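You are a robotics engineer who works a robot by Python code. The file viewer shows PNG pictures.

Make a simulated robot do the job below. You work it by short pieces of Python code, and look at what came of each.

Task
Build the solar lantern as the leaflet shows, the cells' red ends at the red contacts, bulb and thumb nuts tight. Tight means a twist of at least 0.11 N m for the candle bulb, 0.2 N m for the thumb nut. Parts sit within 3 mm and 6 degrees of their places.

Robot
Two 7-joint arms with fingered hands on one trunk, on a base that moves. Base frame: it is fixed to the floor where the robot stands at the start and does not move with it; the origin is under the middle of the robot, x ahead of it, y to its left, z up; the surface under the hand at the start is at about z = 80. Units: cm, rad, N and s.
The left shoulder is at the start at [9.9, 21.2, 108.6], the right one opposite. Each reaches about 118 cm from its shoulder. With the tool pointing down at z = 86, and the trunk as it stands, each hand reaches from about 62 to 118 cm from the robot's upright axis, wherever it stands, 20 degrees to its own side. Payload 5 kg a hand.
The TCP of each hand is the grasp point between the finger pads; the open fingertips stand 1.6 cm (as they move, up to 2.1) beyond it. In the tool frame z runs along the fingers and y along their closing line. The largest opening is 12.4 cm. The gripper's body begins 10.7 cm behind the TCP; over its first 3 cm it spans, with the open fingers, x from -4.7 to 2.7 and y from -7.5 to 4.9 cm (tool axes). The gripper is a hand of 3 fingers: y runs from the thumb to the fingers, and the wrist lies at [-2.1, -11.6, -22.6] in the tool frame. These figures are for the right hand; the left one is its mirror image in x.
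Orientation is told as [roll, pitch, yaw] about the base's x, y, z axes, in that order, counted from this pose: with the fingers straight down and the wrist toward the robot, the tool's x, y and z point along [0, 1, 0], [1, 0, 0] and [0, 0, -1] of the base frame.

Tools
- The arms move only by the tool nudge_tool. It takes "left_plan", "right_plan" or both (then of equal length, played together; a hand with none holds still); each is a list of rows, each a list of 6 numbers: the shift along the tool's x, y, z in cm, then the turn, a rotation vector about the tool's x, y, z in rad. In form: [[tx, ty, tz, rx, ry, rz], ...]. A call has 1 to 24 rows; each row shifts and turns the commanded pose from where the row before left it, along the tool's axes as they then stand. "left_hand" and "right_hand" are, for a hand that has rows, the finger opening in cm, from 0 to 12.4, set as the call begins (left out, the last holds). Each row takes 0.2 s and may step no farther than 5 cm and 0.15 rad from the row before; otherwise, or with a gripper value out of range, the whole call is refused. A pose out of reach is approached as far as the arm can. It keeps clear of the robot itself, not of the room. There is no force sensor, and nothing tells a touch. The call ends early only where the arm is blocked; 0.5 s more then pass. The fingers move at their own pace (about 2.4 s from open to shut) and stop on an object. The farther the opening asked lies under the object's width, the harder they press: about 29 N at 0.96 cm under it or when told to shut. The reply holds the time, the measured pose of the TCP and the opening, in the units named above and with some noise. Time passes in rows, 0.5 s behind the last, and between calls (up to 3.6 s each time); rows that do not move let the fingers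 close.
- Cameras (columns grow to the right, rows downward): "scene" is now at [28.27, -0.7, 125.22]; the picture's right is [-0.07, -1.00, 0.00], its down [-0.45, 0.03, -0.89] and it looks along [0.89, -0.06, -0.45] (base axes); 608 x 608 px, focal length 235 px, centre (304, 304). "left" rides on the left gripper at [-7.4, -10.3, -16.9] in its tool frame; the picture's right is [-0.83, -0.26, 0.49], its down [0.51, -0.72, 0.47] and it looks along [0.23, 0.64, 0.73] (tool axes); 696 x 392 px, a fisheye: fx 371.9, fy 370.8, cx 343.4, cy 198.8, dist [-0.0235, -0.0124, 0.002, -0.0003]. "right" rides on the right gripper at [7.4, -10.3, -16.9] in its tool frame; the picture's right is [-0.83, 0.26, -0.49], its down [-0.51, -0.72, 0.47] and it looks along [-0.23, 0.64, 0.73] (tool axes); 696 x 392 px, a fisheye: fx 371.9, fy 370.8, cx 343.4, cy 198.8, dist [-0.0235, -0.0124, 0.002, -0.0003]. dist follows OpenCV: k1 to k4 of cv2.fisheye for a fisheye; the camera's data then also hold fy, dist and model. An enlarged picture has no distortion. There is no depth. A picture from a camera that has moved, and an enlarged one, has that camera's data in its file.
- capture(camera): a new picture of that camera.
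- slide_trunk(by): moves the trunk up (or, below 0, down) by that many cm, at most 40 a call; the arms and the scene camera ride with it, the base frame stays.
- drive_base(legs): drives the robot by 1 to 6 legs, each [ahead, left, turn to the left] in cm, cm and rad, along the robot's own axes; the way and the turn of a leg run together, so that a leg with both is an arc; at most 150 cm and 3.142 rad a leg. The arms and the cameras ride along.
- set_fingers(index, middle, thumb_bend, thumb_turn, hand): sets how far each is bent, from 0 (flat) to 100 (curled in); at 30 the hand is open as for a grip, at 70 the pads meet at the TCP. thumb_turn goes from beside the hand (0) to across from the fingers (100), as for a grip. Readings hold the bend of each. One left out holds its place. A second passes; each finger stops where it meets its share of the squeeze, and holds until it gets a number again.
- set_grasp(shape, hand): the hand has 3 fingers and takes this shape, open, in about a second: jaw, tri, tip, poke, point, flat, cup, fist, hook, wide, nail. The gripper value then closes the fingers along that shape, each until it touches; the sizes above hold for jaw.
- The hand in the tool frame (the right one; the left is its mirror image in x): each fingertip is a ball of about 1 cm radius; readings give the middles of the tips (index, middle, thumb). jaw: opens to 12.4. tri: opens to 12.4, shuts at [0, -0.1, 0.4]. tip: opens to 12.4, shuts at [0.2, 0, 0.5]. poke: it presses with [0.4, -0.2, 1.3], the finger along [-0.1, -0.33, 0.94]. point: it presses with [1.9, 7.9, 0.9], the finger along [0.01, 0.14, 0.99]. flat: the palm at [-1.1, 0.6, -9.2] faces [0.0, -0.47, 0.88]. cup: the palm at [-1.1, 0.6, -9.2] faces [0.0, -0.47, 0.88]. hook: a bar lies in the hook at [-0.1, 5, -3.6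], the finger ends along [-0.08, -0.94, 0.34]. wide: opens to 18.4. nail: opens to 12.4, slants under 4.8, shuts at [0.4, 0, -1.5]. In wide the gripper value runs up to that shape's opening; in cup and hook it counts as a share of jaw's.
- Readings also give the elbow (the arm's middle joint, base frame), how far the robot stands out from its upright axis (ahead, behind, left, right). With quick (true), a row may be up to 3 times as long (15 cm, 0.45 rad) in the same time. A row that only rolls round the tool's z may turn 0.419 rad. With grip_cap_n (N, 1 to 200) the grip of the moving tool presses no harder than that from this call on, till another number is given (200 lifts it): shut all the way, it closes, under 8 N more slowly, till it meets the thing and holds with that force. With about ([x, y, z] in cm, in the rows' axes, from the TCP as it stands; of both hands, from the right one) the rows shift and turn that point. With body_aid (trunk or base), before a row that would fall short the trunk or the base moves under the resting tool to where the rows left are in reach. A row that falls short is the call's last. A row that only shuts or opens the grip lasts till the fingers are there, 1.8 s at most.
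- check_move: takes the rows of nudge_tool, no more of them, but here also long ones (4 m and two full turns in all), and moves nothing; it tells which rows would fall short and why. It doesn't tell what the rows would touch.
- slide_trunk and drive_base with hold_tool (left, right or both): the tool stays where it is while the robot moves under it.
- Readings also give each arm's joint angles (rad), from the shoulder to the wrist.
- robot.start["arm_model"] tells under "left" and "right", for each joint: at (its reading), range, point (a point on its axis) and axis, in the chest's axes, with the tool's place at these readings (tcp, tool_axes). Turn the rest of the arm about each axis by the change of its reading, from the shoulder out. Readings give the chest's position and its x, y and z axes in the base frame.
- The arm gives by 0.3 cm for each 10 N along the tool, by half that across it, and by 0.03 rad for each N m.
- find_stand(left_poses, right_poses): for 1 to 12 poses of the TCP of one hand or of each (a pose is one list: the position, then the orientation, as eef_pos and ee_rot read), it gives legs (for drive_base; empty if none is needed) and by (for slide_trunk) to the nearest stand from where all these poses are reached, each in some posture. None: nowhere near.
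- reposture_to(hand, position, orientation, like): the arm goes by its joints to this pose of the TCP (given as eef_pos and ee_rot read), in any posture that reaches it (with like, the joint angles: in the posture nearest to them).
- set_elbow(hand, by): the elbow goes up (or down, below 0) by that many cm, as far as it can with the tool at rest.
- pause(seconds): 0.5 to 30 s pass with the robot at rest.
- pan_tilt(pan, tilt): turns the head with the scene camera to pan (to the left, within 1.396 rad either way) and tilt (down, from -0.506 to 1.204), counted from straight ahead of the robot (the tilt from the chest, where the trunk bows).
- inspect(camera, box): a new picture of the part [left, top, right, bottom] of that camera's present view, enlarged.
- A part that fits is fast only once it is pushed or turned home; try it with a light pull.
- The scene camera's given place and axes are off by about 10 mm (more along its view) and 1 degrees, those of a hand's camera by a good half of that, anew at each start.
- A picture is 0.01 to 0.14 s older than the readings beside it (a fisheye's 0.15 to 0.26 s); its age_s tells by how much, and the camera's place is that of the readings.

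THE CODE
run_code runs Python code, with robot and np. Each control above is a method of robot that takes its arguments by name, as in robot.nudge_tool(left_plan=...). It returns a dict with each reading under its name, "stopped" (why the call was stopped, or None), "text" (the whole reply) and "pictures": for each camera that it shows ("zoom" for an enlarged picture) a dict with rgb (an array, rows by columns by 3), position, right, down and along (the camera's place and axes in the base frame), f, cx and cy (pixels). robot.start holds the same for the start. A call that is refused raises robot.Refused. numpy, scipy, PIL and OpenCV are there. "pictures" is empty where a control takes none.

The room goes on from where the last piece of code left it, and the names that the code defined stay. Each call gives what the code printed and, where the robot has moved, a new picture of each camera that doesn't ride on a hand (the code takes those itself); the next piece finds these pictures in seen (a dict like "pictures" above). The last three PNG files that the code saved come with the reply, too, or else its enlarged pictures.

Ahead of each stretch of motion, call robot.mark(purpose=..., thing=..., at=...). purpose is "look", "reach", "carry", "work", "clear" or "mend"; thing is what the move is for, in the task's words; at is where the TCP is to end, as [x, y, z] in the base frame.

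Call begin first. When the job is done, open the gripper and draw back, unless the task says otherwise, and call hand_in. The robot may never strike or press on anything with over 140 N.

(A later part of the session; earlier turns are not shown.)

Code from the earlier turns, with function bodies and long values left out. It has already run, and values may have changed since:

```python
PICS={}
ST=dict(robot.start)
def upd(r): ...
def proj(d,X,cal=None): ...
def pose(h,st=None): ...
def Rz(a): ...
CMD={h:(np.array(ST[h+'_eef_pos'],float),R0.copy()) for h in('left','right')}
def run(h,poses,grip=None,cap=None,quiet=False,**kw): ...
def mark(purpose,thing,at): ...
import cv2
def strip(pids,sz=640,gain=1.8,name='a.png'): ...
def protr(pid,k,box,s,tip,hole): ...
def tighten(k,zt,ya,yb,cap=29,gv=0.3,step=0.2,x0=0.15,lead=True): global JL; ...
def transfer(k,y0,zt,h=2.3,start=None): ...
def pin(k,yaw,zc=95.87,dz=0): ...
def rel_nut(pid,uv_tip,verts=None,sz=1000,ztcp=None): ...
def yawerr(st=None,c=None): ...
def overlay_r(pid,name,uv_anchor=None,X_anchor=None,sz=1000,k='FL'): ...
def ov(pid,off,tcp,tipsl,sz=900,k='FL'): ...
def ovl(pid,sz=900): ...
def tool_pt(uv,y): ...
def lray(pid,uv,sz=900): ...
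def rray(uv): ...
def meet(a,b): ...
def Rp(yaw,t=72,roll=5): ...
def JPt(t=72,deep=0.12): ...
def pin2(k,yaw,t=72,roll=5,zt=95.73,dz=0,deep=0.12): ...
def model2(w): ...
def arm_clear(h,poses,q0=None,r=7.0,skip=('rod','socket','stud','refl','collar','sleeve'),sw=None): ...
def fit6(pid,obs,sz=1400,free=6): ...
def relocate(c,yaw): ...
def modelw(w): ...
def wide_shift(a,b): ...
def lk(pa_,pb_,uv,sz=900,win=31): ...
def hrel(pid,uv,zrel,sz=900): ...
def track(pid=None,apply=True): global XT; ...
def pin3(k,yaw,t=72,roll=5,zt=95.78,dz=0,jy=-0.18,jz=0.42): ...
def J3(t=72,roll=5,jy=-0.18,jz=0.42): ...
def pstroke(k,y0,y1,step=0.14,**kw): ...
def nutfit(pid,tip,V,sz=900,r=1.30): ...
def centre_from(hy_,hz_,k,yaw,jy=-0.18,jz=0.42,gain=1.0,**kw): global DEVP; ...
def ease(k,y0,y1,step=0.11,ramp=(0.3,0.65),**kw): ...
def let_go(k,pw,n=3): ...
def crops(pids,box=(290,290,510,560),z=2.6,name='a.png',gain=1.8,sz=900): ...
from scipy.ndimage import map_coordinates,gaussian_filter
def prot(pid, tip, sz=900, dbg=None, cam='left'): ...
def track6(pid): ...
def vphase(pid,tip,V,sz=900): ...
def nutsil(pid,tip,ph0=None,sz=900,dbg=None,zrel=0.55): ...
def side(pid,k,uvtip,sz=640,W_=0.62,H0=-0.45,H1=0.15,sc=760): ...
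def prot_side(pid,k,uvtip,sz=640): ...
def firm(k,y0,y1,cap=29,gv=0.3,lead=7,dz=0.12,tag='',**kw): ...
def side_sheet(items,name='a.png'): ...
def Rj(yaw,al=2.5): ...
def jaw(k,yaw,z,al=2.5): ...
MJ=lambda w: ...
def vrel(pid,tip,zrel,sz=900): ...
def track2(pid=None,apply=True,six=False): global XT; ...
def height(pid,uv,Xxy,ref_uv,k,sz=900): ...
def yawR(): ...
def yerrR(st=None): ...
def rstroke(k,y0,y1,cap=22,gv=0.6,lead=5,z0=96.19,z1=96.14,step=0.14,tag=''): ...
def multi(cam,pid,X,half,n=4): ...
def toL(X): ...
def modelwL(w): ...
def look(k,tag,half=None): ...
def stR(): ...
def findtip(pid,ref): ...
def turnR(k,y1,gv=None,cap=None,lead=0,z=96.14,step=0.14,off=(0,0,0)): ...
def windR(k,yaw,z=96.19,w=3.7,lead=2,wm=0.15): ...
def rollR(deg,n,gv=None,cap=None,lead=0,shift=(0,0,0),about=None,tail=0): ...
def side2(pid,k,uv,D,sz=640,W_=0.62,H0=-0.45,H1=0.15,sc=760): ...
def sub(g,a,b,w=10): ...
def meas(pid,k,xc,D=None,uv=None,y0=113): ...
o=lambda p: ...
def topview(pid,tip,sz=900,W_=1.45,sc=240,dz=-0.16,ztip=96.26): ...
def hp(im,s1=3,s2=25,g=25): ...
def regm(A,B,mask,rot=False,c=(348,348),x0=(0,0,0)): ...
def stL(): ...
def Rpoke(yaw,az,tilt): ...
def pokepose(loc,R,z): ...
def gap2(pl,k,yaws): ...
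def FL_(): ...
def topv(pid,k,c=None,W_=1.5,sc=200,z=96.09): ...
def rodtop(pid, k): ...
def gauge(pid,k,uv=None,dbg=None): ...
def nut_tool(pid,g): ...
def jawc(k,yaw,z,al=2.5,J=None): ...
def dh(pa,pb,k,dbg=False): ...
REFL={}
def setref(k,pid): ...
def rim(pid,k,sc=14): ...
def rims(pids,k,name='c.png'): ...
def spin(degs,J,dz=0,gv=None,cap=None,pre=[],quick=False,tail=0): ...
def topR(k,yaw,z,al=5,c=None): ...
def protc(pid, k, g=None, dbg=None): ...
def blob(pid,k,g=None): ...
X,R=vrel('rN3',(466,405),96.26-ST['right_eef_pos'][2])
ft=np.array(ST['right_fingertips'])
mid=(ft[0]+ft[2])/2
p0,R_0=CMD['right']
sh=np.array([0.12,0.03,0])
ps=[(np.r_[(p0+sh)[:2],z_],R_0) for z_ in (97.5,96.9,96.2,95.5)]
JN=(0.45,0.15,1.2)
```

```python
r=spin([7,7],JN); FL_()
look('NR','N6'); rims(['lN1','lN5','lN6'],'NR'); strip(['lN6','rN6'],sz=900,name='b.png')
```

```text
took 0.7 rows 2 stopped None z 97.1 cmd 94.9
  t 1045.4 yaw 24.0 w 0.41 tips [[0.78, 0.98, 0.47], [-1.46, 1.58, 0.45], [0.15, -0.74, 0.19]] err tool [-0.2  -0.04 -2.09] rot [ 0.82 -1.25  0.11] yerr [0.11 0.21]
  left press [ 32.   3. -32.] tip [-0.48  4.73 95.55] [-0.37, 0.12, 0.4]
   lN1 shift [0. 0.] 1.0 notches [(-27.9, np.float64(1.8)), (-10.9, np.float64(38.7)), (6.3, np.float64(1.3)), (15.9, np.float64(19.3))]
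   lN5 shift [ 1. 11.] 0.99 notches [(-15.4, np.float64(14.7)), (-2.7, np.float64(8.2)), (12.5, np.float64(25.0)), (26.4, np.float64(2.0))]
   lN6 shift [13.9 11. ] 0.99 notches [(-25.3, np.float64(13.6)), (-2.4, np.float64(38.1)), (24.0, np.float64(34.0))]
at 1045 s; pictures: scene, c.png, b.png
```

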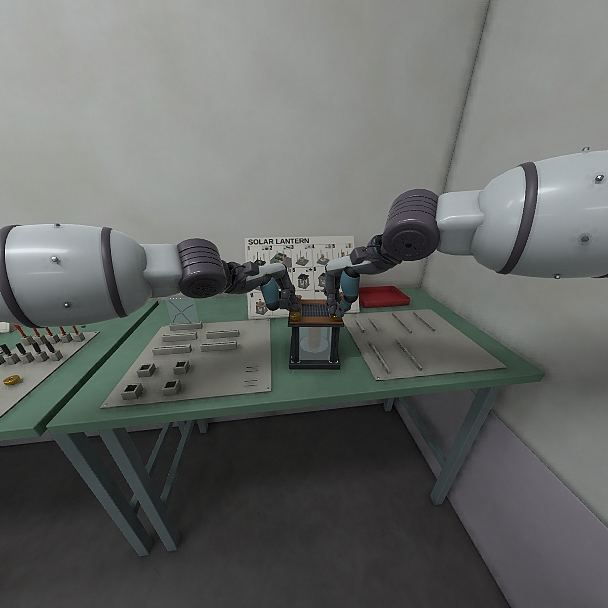

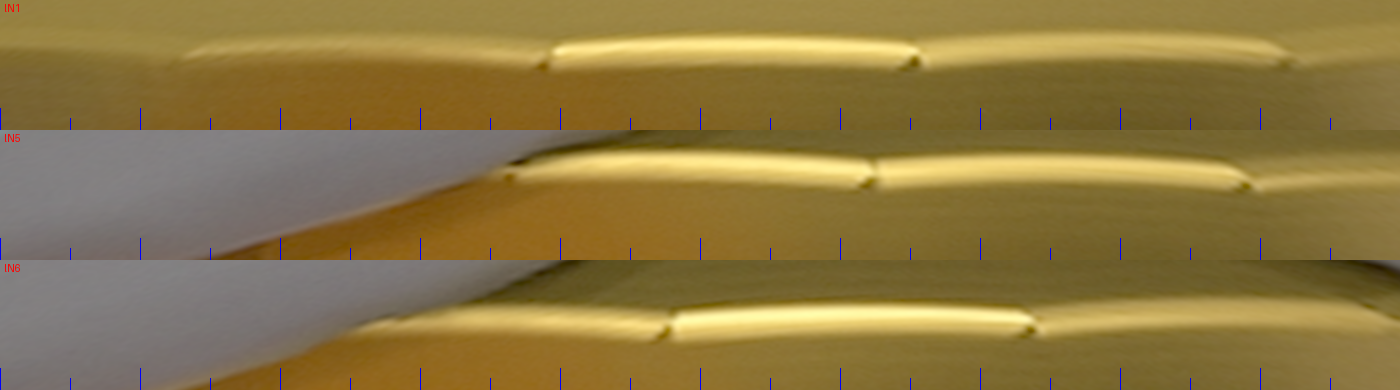

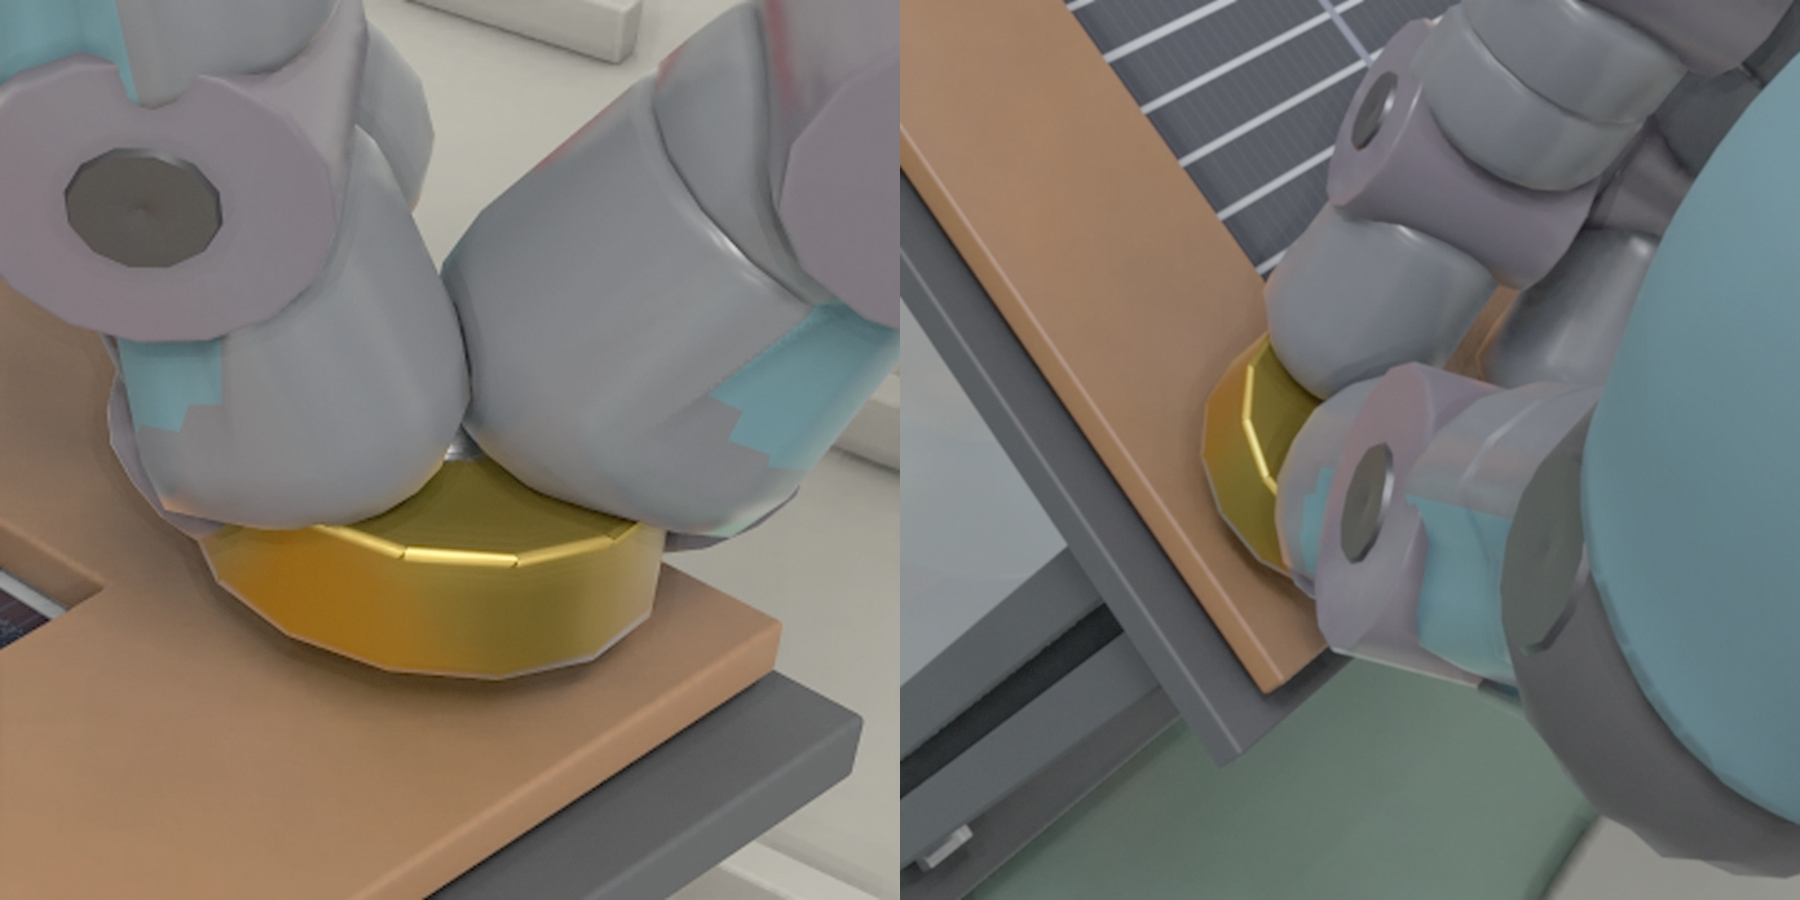

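```python
print(gap2(pose('left'),'NR',range(-25,30,5)))
r=spin([7,7],JN); FL_()
look('NR','N7'); rims(['lN1','lN6','lN7'],'NR'); strip(['lN7','rN7'],sz=900,name='b.png'); print(ST['right_joint angles'])
```

```text
(1.0, -25, 'cam', 'cam')
  took 0.8 rows 2 stopped None z 97.09 cmd 94.9
  t 1046.2 yaw 10.0 w 0.45 tips [[0.9, 1.14, 0.5], [-1.46, 1.58, 0.45], [0.15, -0.74, 0.19]] err tool [-0.21  0.15 -2.12] rot [ 0.55 -0.98  0.27] yerr [0.27 0.29]
  left press [ 30.   3. -32.] tip [-0.46  4.73 95.55] [-0.37, 0.12, 0.4]
   lN1 shift [0. 0.] 1.0 notches [(-27.9, np.float64(1.8)), (-10.9, np.float64(38.7)), (6.3, np.float64(1.3)), (15.9, np.float64(19.3))]
   lN6 shift [13.9 11. ] 0.99 notches [(-25.3, np.float64(13.6)), (-2.4, np.float64(38.1)), (24.0, np.float64(34.0))]
   lN7 shift [12. 10.] 0.99 notches [(-18.1, np.float64(35.8)), (-6.9, np.float64(4.3)), (8.0, np.float64(18.6)), (17.7, np.float64(1.3))]
[-0.4, 2.278, 1.169, 2.053, 1.199, -1.031, 1.161]
at 1046 s; pictures: scene, c.png, b.png
```

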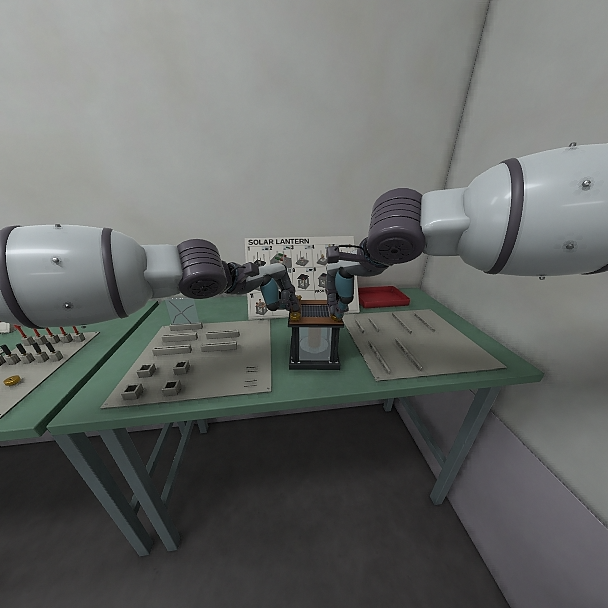

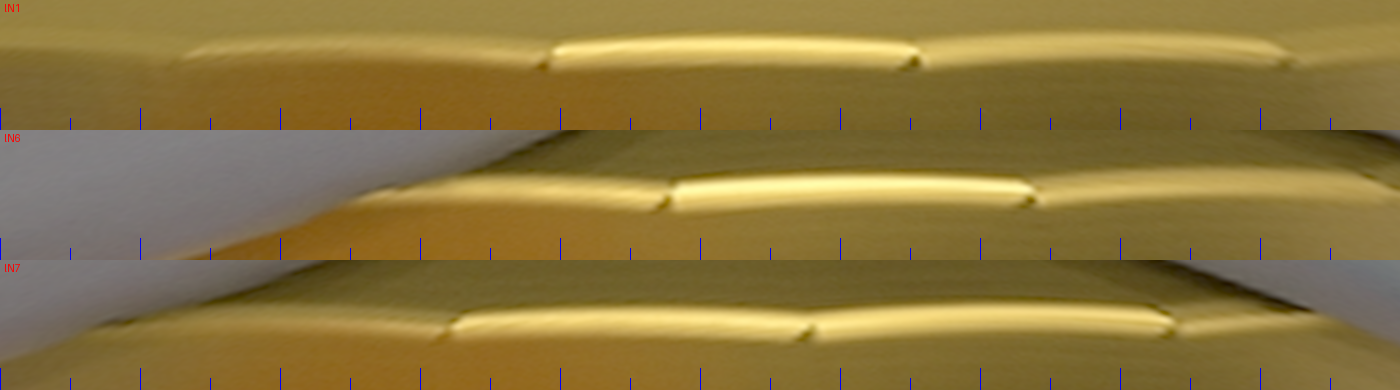

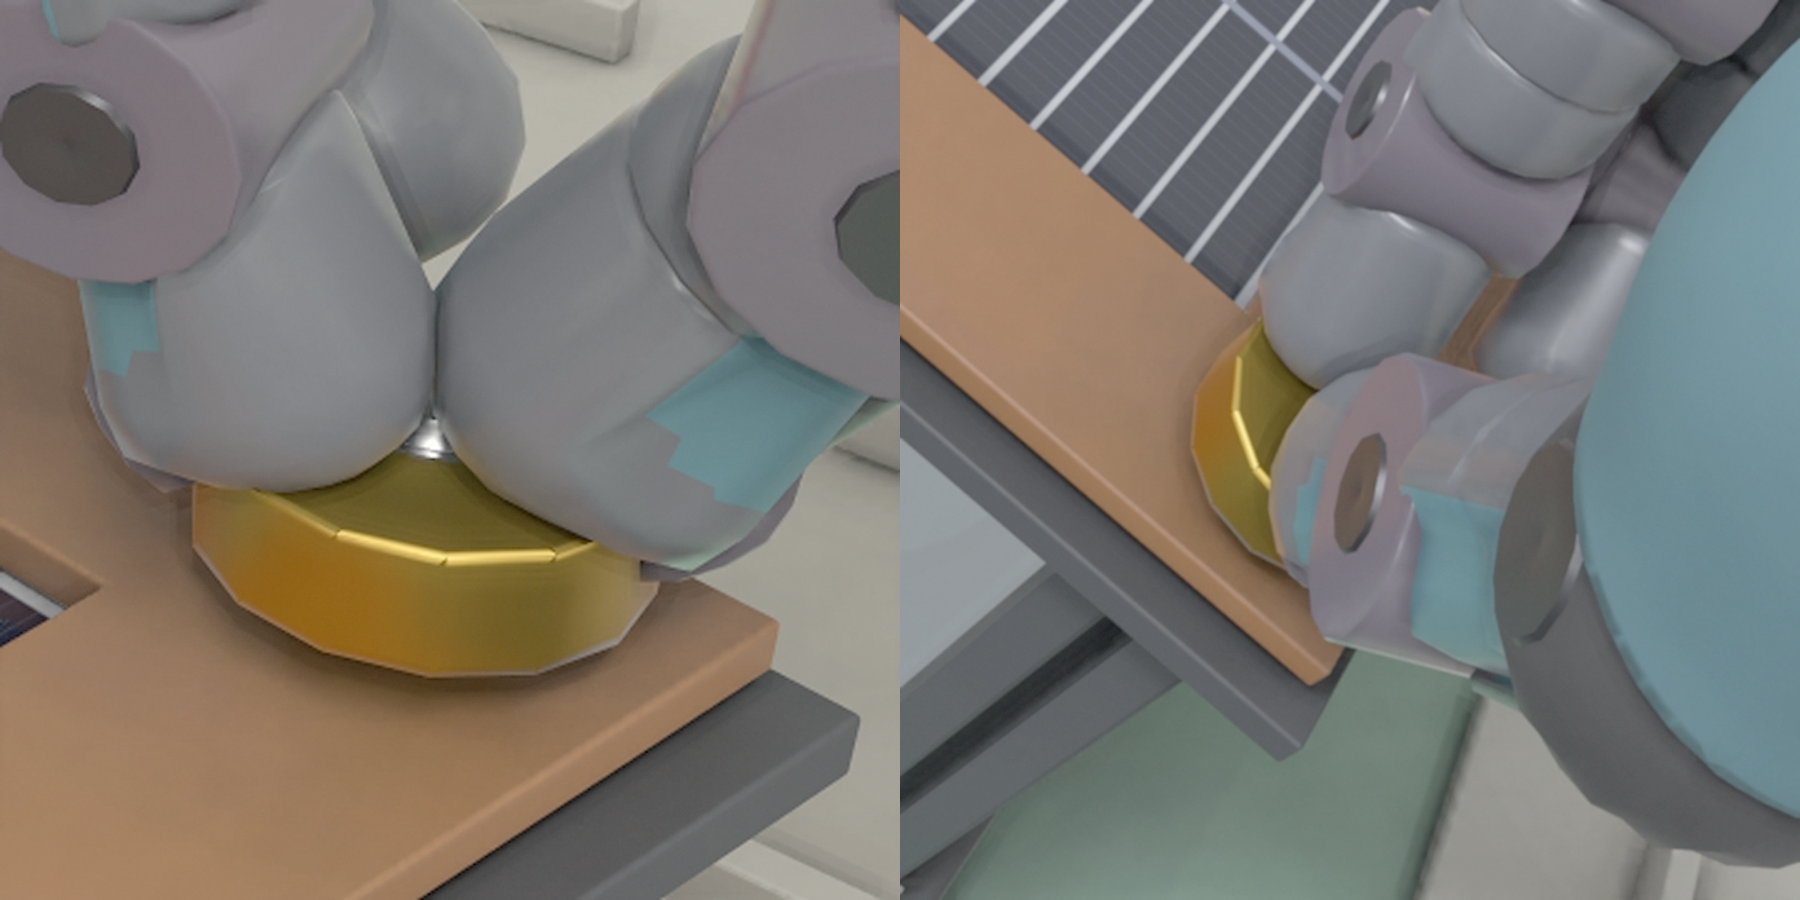

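```python
print([gap2(pose('left'),'NR',[y]) for y in (0,-5,-10,-15)])
r=spin([7,7],JN,pre=[(0.08,-0.08,0)]); FL_()
look('NR','N8'); rims(['lN1','lN7','lN8'],'NR'); strip(['lN8','rN8'],sz=900,name='b.png'); print(ST['right_joint angles'])
```

```text
[(4.3, 0, 'cam', 'cam'), (3.2, -5, 'cam', 'cam'), (2.4, -10, 'cam', 'cam'), (1.7, -15, 'cam', 'cam')]
  took 1.1 rows 3 stopped None z 97.02 cmd 94.9
  t 1047.3 yaw -4.0 w 0.42 tips [[0.9, 1.14, 0.5], [-1.46, 1.58, 0.45], [0.15, -0.74, 0.19]] err tool [-0.2   0.09 -2.18] rot [ 0.44 -1.06  0.31] yerr [0.31 0.34]
  left press [ 32.   3. -32.] tip [-0.48  4.73 95.56] [-0.37, 0.12, 0.4]
   lN1 shift [0. 0.] 1.0 notches [(-27.9, np.float64(1.8)), (-10.9, np.float64(38.7)), (6.3, np.float64(1.3)), (15.9, np.float64(19.3))]
   lN7 shift [12. 10.] 0.99 notches [(-18.1, np.float64(35.8)), (-6.9, np.float64(4.3)), (8.0, np.float64(18.6)), (17.7, np.float64(1.3))]
   lN8 shift [ 9.9 11. ] 0.99 notches [(-6.0, np.float64(38.4)), (20.4, np.float64(30.0))]
[-0.389, 2.337, 1.166, 2.068, 1.145, -1.206, 1.436]
at 1047 s; pictures: scene, c.png, b.png
```

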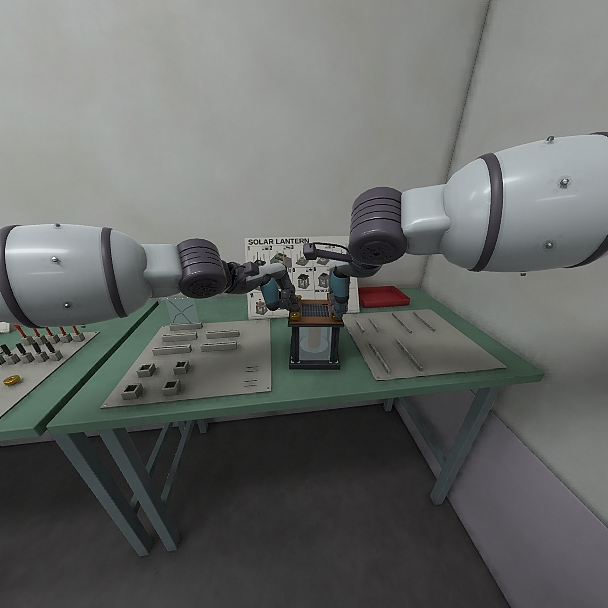

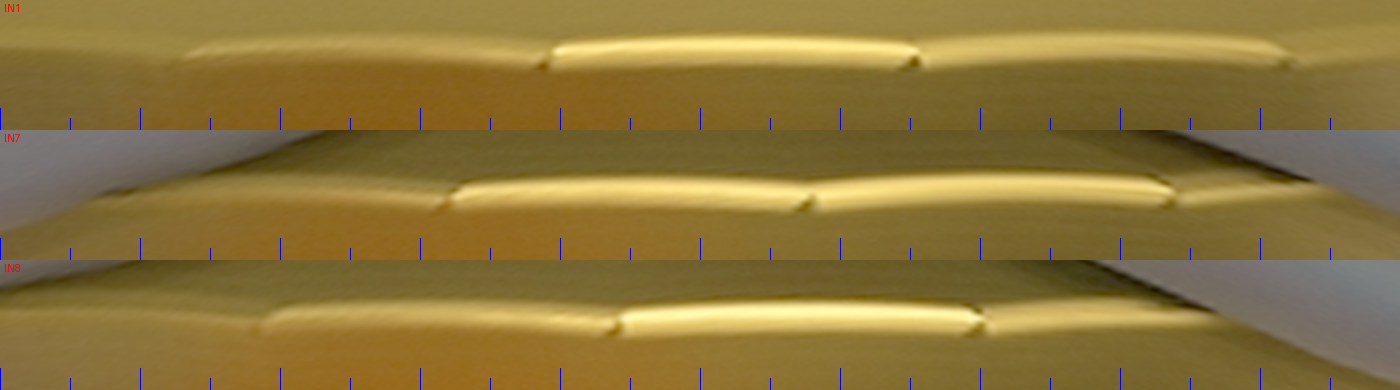

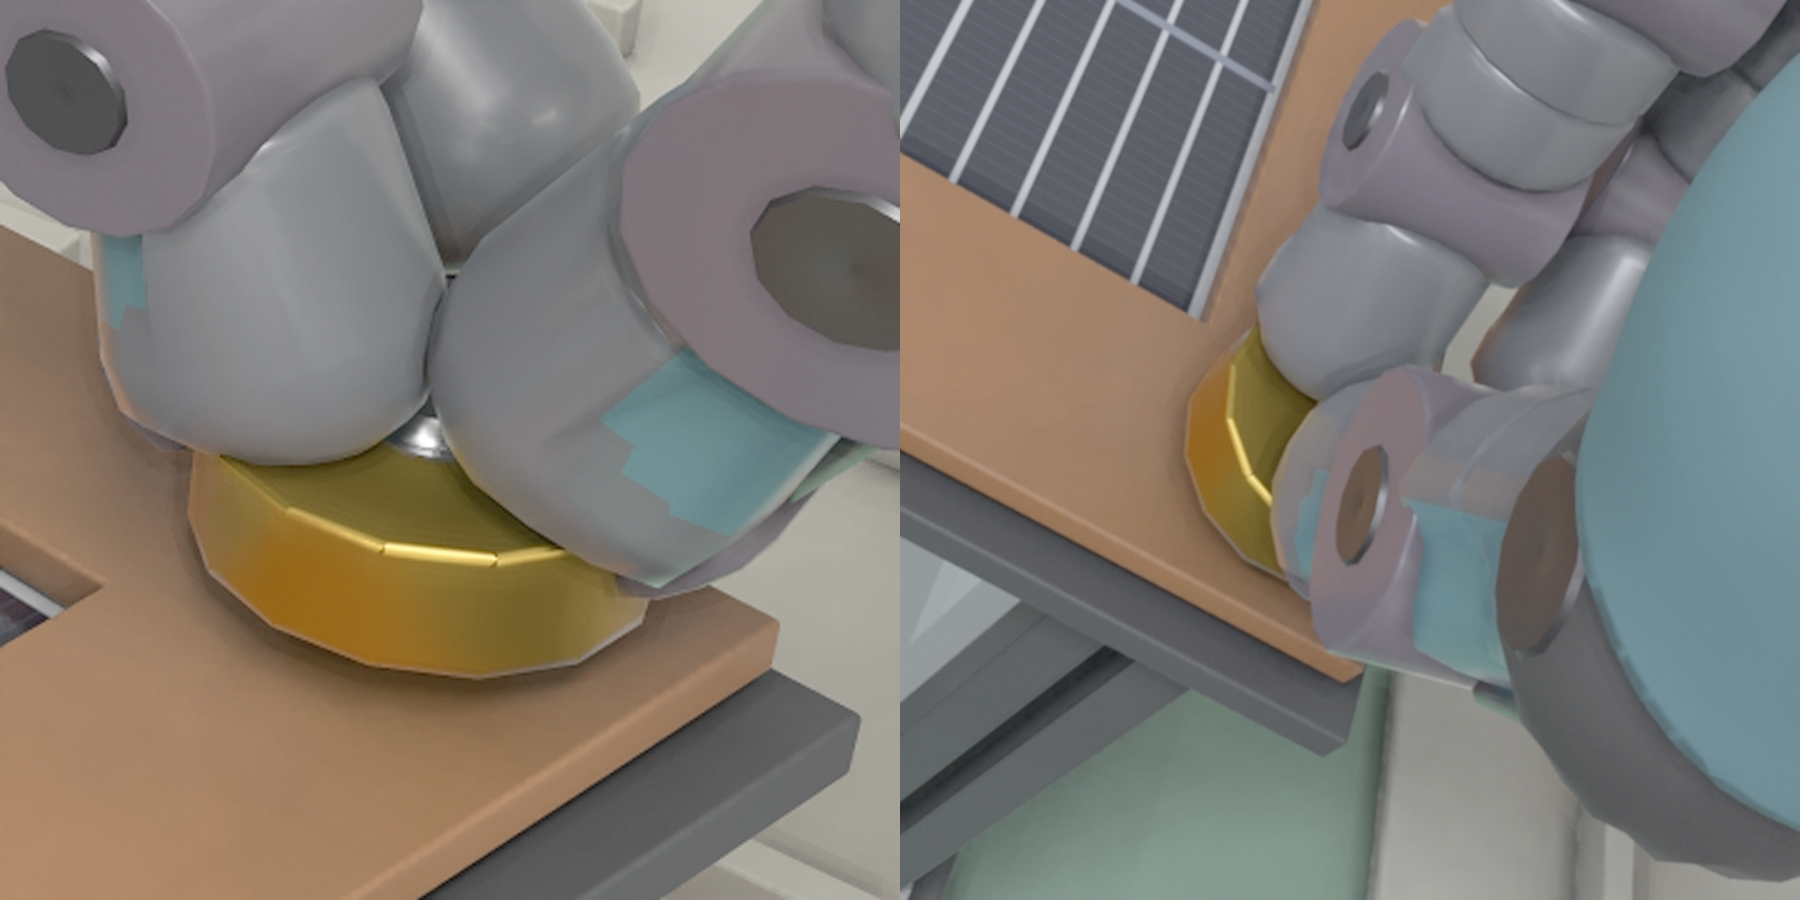

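```python
y0=yerrR(); p0,R_0=CMD['right']
ps=[(np.r_[p0[:2],z_],R_0) for z_ in (96.0,97.2,98.0)]
mark('clear','thumb nut',ps[-1][0]); run('right',ps,quiet=True); stR(); FL_(); print('spring-back',(y0-yerrR()).round(2),'-> Nm',((y0-yerrR())/1.72).round(2))
look('NR','N9'); rims(['lN1','lN8','lN9'],'NR'); strip(['lN9','rN9'],sz=900,name='b.png')
try: blob('lN9','NR')
except Exception as e: print(e)
```

```text
t 1048.4 yaw -4.0 w 0.35 tips [[0.87, 1.0, 0.47], [-1.46, 1.58, 0.45], [-0.03, -0.65, 0.19]] err tool [-0.03  0.05  0.16] rot [ 0.06 -0.11  0.02] yerr [ 0.02 -0.06]
  left press [ -3.   4. -33.] tip [ 0.05  4.7  95.52] [-0.37, 0.12, 0.4]
spring-back [0.29 0.4 ] -> Nm [0.17 0.23]
   lN1 shift [0. 0.] 1.0 notches [(-27.9, np.float64(1.8)), (-10.9, np.float64(38.7)), (6.3, np.float64(1.3)), (15.9, np.float64(19.3))]
   lN8 shift [ 9.9 11. ] 0.99 notches [(-6.0, np.float64(38.4)), (20.4, np.float64(30.0))]
   lN9 shift [13.3 10.2] 0.99 notches [(-9.7, np.float64(33.4)), (9.0, np.float64(1.3)), (17.0, np.float64(24.5))]
  lN9 ph 6.9 cot 1.380 outline 0.1876  near r 0.367  blob 0.1820
at 1048 s; pictures: scene, c.png, b.png
```

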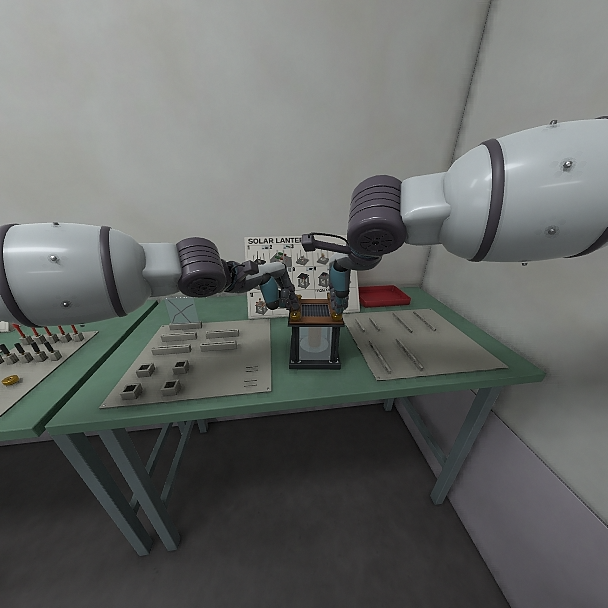

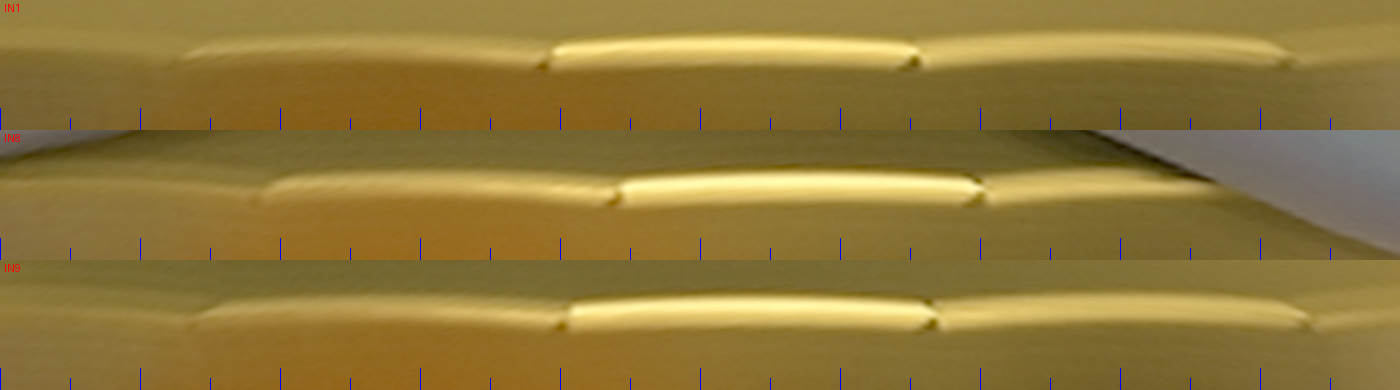

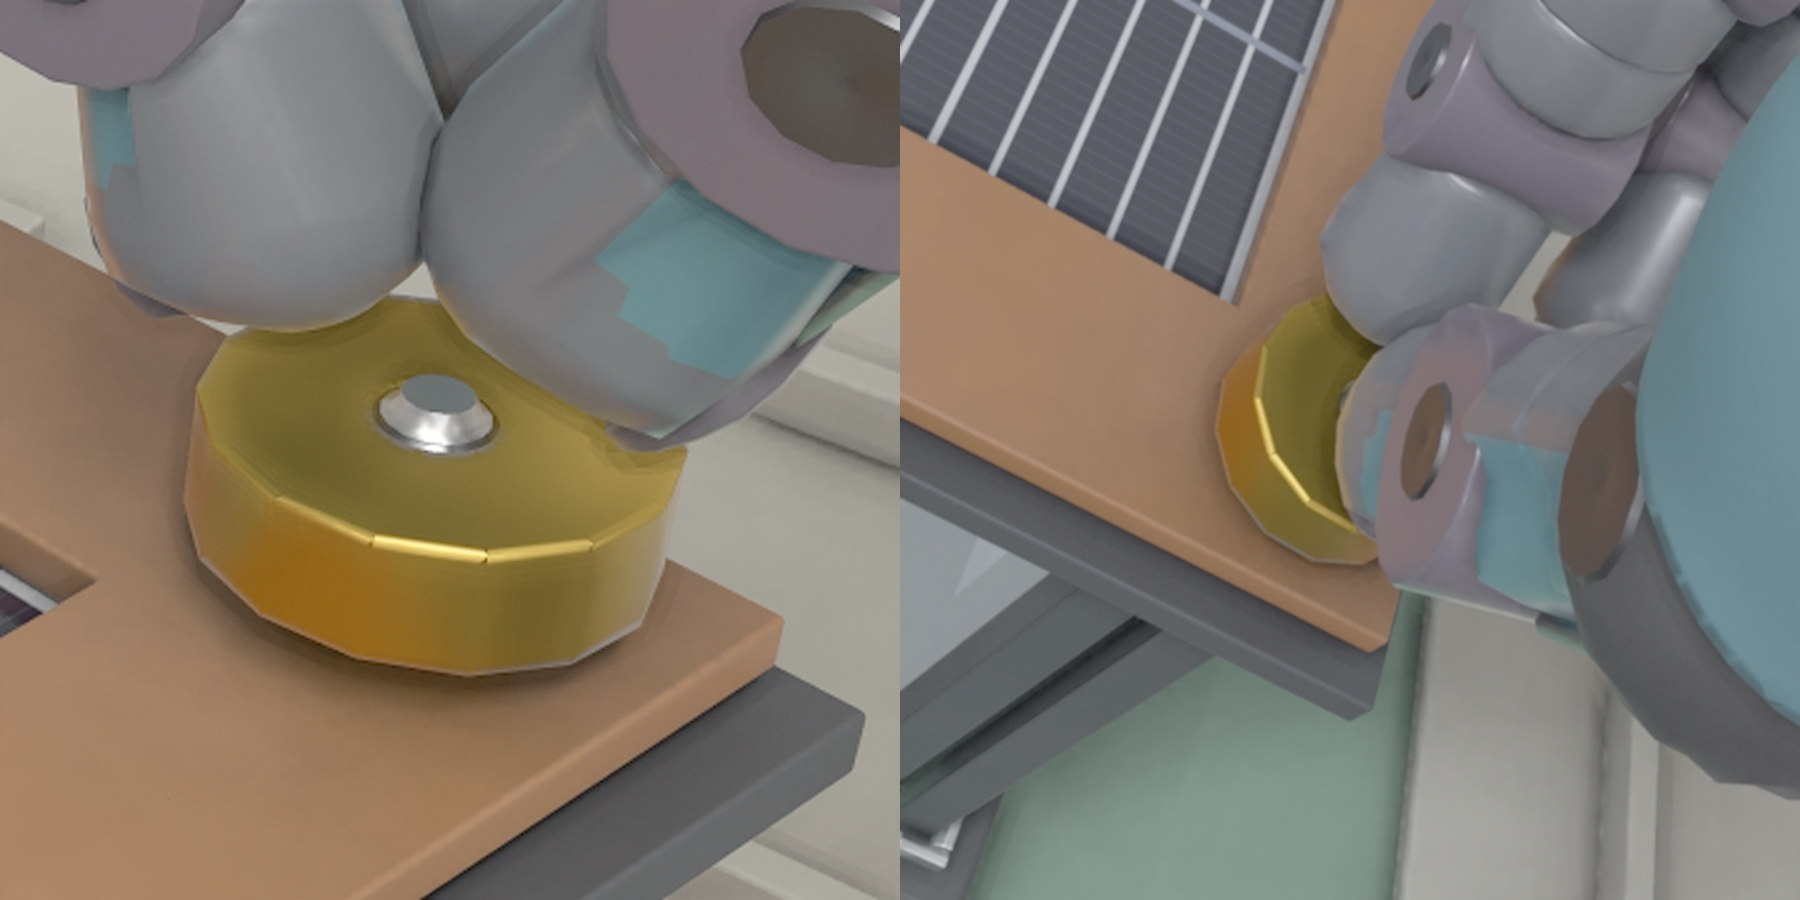

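```python
def rewind(yaw,J,z=98.0,zp=(97.4,96.6,95.8,94.9),sh=(0,0,0)):
    J=np.array(J,float); p,Rm=CMD['right']; c=p+Rm@J; d=yaw-yawR(); n=int(np.ceil(abs(np.radians(d))/0.148)); ps=[]
    for i in range(1,n+1):
        R=Rz(np.radians(d*i/n))@Rm; q=c+np.array(sh)*i/n-R@J; ps.append((np.r_[q[:2],z if i<n else 97.8],R))
    ps+=[(np.r_[ps[-1][0][:2],z_],ps[-1][1]) for z_ in zp]
    mark('reach','thumb nut',[*ps[-1][0][:2],97.1]); run('right',ps,quiet=True); print('  z',ST['right_eef_pos'][2]); stR()
p,R=CMD['right']; print('centre now',(p+R@np.array(JN)).round(2),'at N4',(np.array([76.006,-12.932,0])+Rj(52,5)@np.array(JN)).round(2))
rewind(60,JN,sh=(-0.08,0.08,0)); FL_()
look('NR','NA'); rims(['lN9','lNA'],'NR'); strip(['lNA','rNA'],sz=900,name='b.png')
```

```text
centre now [ 75.89 -12.53  96.82] at N4 [ 75.81 -12.45  -1.18]
  z 97.05
  t 1051.3 yaw 60.0 w 0.49 tips [[0.72, 1.04, 0.55], [-1.46, 1.58, 0.45], [0.13, -0.84, 0.34]] err tool [ 0.07 -0.12 -2.09] rot [ 0.5  -0.26 -0.15] yerr [-0.15 -0.12]
  left press [ 22.   8. -34.] tip [-0.33  4.64 95.55] [-0.37, 0.12, 0.4]
   lN9 shift [13.3 10.2] 0.99 notches [(-9.7, np.float64(33.4)), (9.0, np.float64(1.3)), (17.0, np.float64(24.5))]
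   lNA shift [-58.1  11. ] 0.98 notches [(-17.4, np.float64(5.6)), (3.2, np.float64(1.4)), (11.4, np.float64(3.3)), (23.6, np.float64(1.2))]
at 1051 s; pictures: scene, c.png, b.png
```

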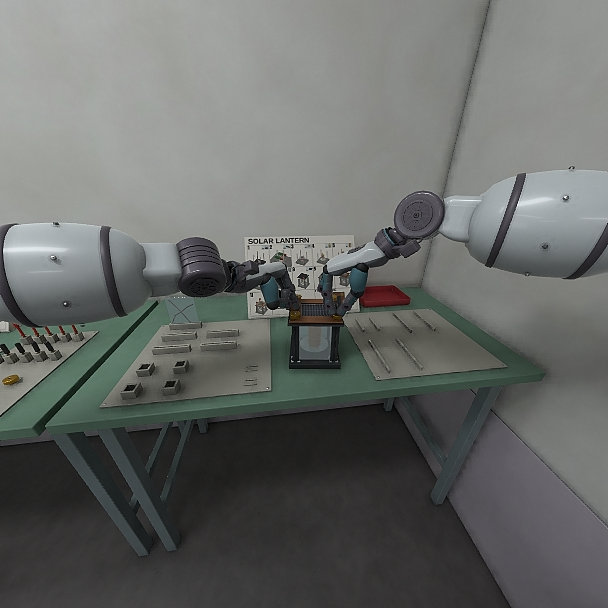

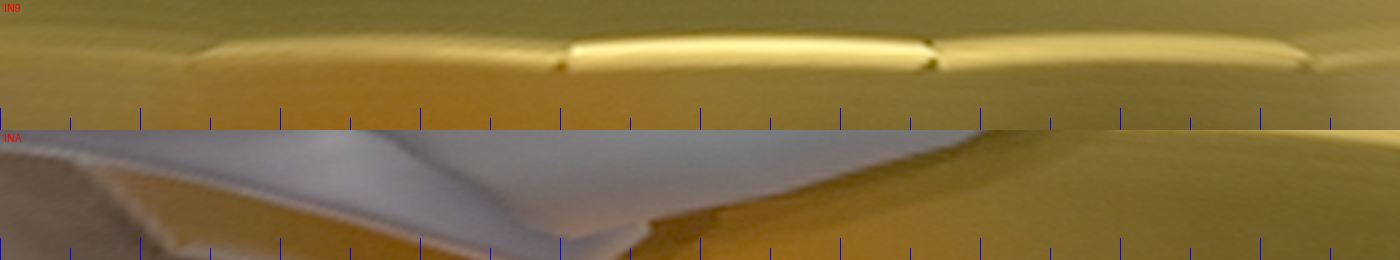

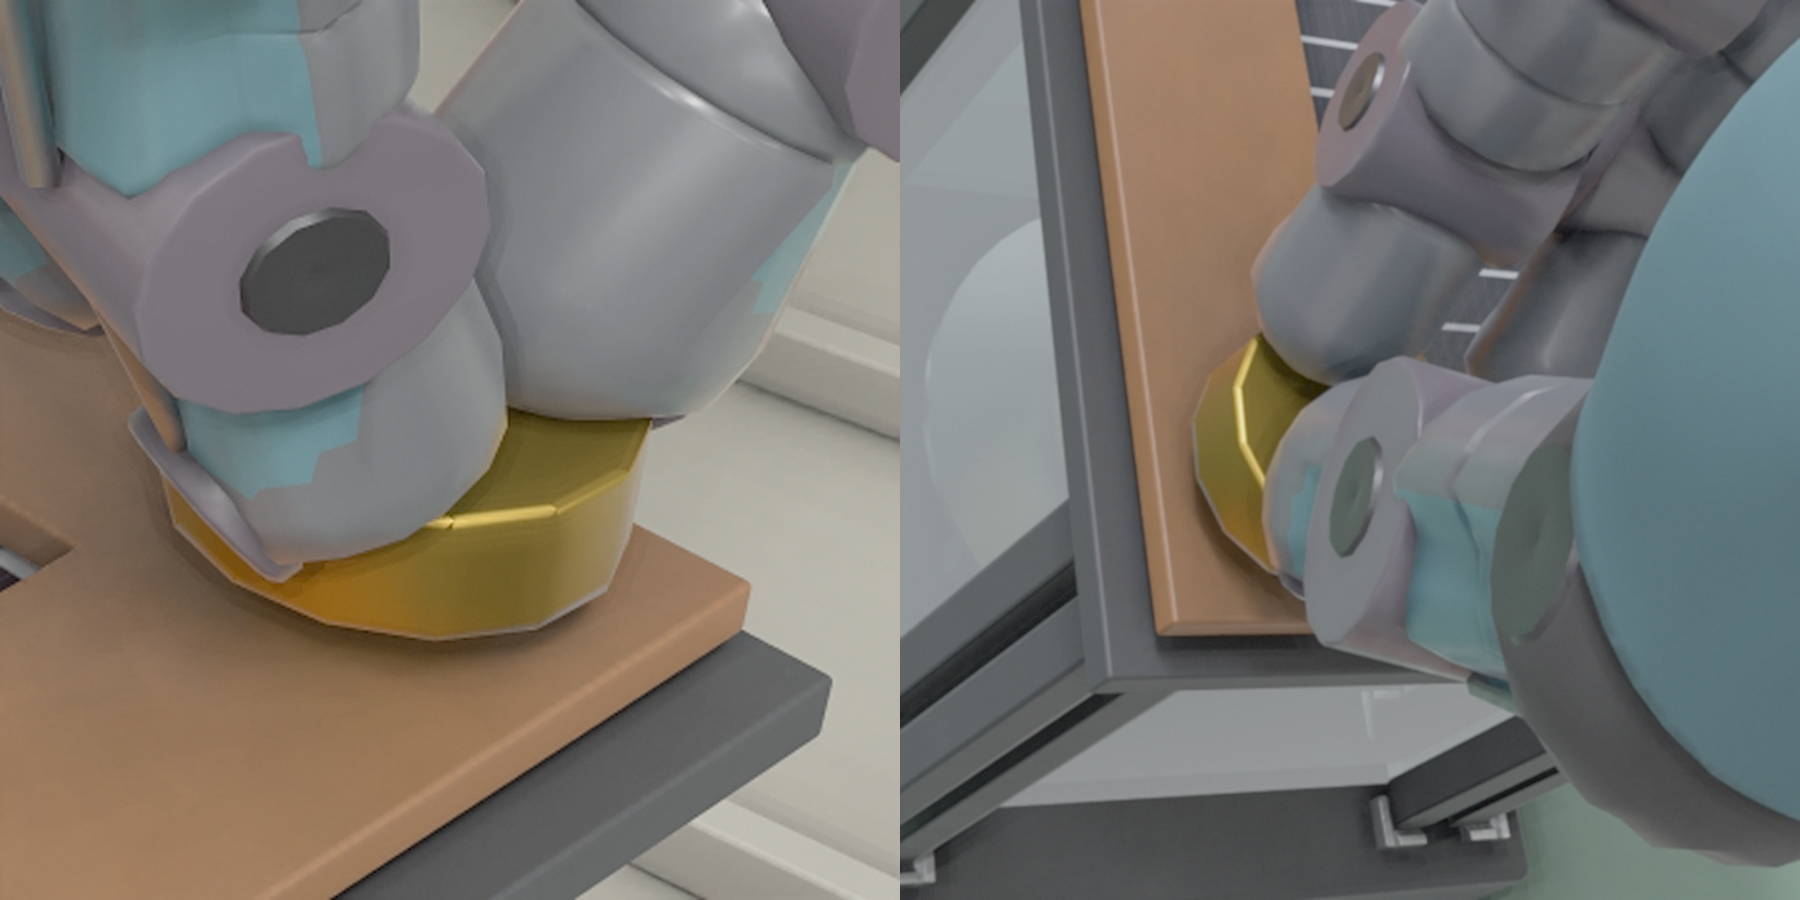

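```python
TREF={'NR':(-6.3,-6.3,12.45),'FR':(3.7,-3.7,12.65)}
def rim(pid,k,sc=14):
    ref,g=REFL[k]; A=PICS[ref]; Bp=PICS[pid]
    an=np.radians(np.degrees(np.arctan2(-g['vd'][1],-g['vd'][0]))+np.arange(-50,50,1/sc)); zs=np.arange(96.25,95.0,-1/300)
    P=np.concatenate([np.broadcast_to(g['c']+1.27*np.c_[np.cos(an),np.sin(an)],(len(zs),len(an),2)),np.broadcast_to(zs[:,None,None],(len(zs),len(an),1))],-1)
    q=proj(A,P); u,v=np.round(TUV[k]).astype(int)
    a=A['rgb'].astype(np.float32); b=Bp['rgb'].astype(np.float32)
    T=a[v-32:v+32,u-45:u+45]; m=cv2.matchTemplate(b,T,cv2.TM_CCOEFF_NORMED); j=np.unravel_index(m.argmax(),m.shape)
    s=np.array([j[1]-(u-45),j[0]-(v-32)],float)
    for i,ax in enumerate((1,0)):
        jj=list(j); jj[ax]-=1; l=m[tuple(jj)]; jj[ax]+=2; r_=m[tuple(jj)] if jj[ax]<m.shape[ax] else l; s[i]+=0.5*(l-r_)/(l-2*m[j]+r_)
    q=q+s-0.5; im=np.stack([map_coordinates(Bp['rgb'][...,i].astype(float),[q[...,1],q[...,0]],order=3,mode='nearest') for i in range(3)],-1)
    return im,s,m.max()
setref('NR','lN9'); TUV={'NR':np.array([775,645])*696/900}
r=spin([7.5,7.5],JN); FL_()
look('NR','NB'); rims(['lN9','lNA','lNB'],'NR'); strip(['lNB','rNB'],sz=900,name='b.png')
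```

```text
took 0.9 rows 2 stopped None z 97.1 cmd 94.9
  t 1052.2 yaw 45.0 w 0.4 tips [[0.86, 1.03, 0.48], [-1.46, 1.58, 0.45], [0.03, -0.71, 0.18]] err tool [-0.03 -0.17 -2.02] rot [ 0.67 -0.46  0.01] yerr [ 0.01 -0.02]
  left press [ 23.   9. -34.] tip [-0.35  4.62 95.55] [-0.37, 0.12, 0.4]
   lN9 shift [ 0. -0.] 1.0 notches [(-9.6, np.float64(33.4)), (9.0, np.float64(1.2)), (16.9, np.float64(24.5))]
   lNA shift [-25.1 -27.1] 0.98 notches [(-28.1, np.float64(1.0)), (-19.0, np.float64(1.4)), (-6.2, np.float64(0.5)), (10.0, np.float64(19.3))]
   lNB shift [-19.8 -29. ] 0.99 notches [(-23.6, np.float64(0.6)), (-0.6, np.float64(21.6)), (17.4, np.float64(26.7))]
at 1052 s; pictures: scene, c.png, b.png
```

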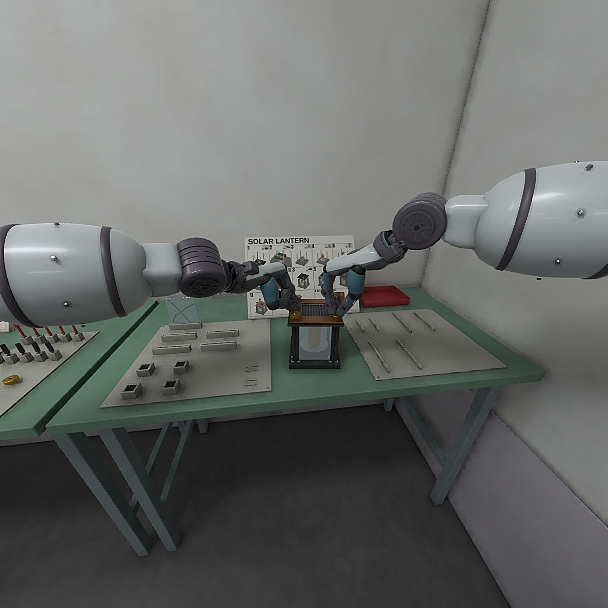

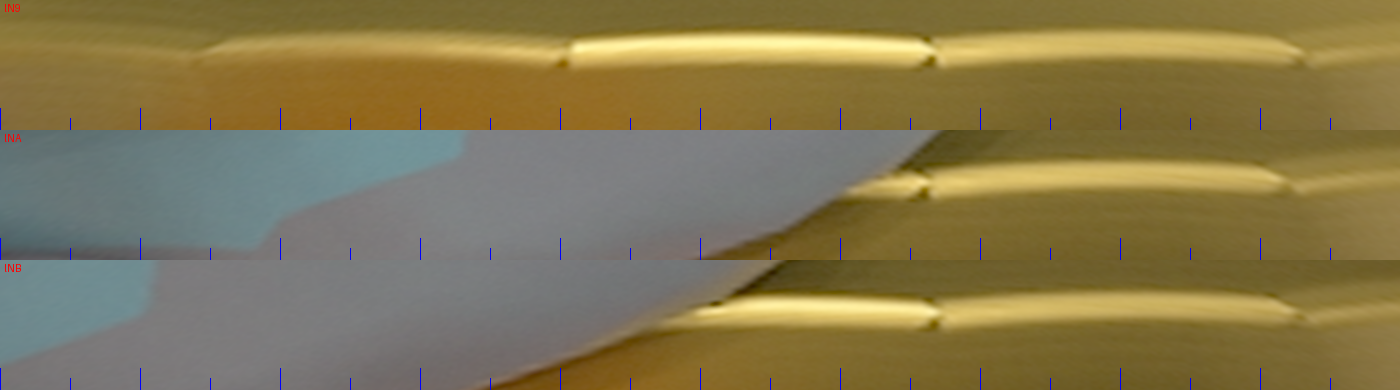

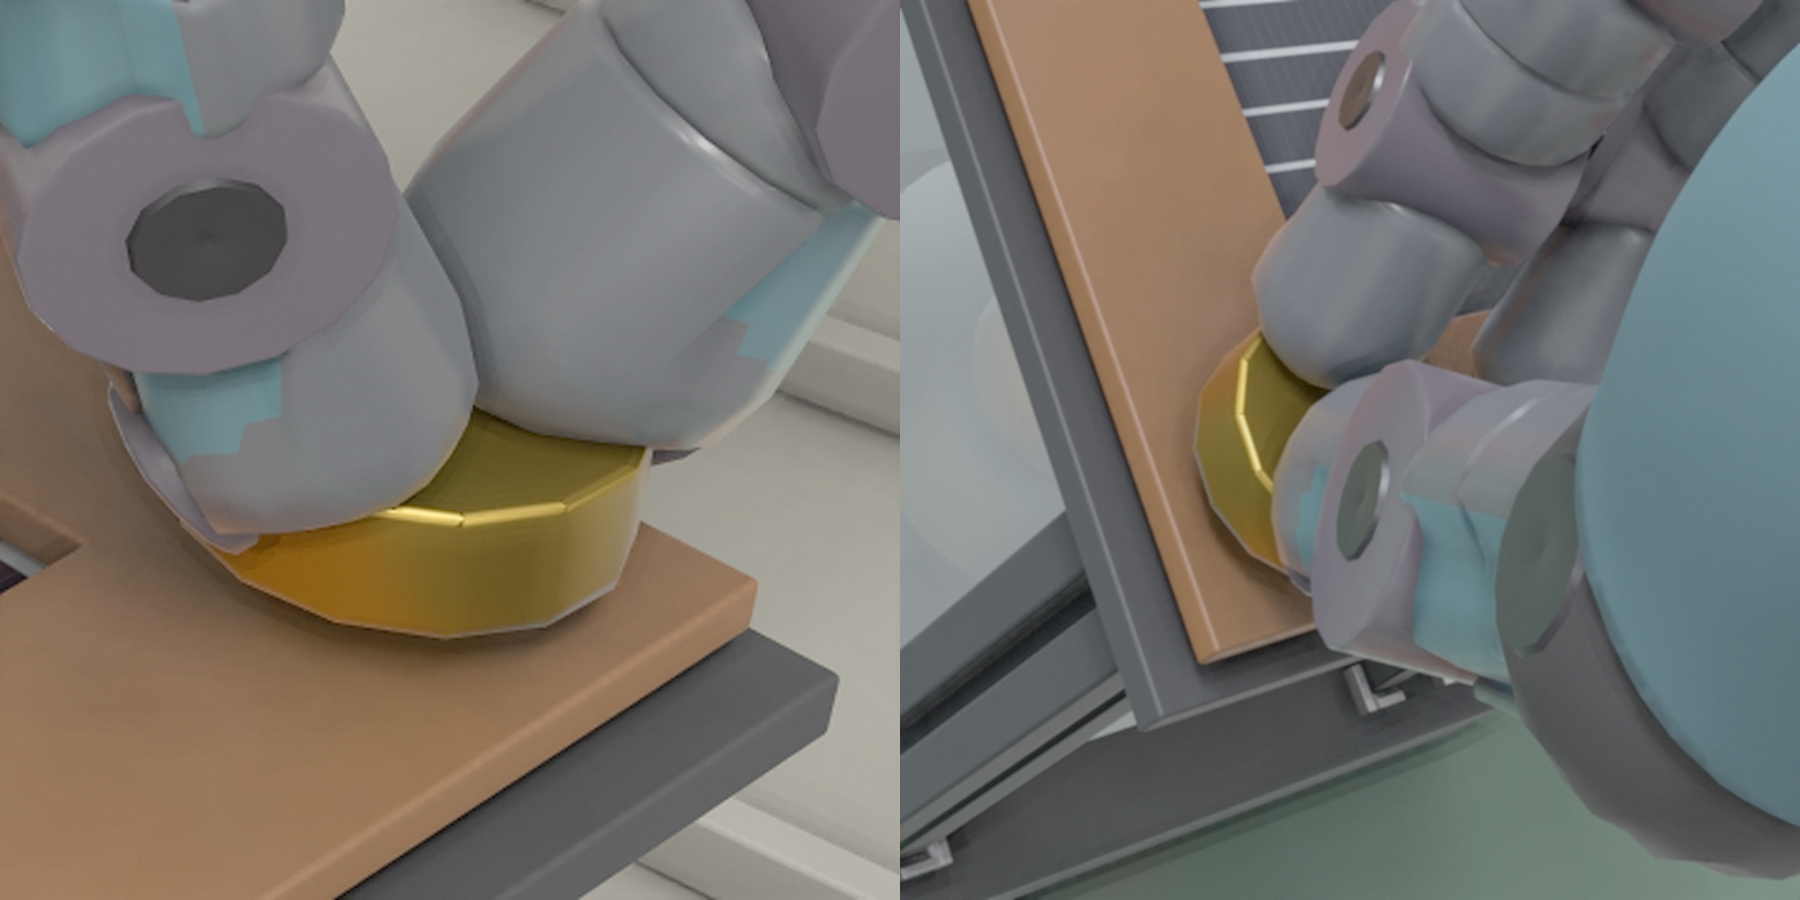

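```python
r=spin([7.5,7.5],JN); FL_()
look('NR','NC'); rims(['lN9','lNB','lNC'],'NR'); strip(['lNC','rNC'],sz=900,name='b.png')
```

```text
took 0.9 rows 2 stopped None z 96.99 cmd 94.9
  t 1053.1 yaw 30.0 w 0.41 tips [[0.82, 1.05, 0.47], [-1.46, 1.58, 0.45], [0.13, -0.61, 0.2]] err tool [-0.19 -0.11 -2.05] rot [ 0.64 -0.85  0.52] yerr [0.52 0.61]
  left press [ 22.  10. -35.] tip [-0.33  4.61 95.56] [-0.37, 0.12, 0.4]
   lN9 shift [ 0. -0.] 1.0 notches [(-9.6, np.float64(33.4)), (9.0, np.float64(1.2)), (16.9, np.float64(24.5))]
   lNB shift [-19.8 -29. ] 0.99 notches [(-23.6, np.float64(0.6)), (-0.6, np.float64(21.6)), (17.4, np.float64(26.7))]
   lNC shift [-13.8 -29. ] 1.0 notches [(-25.3, np.float64(13.7)), (-15.9, np.float64(33.5)), (10.1, np.float64(27.0)), (24.4, np.float64(0.8))]
at 1053 s; pictures: scene, c.png, b.png
```

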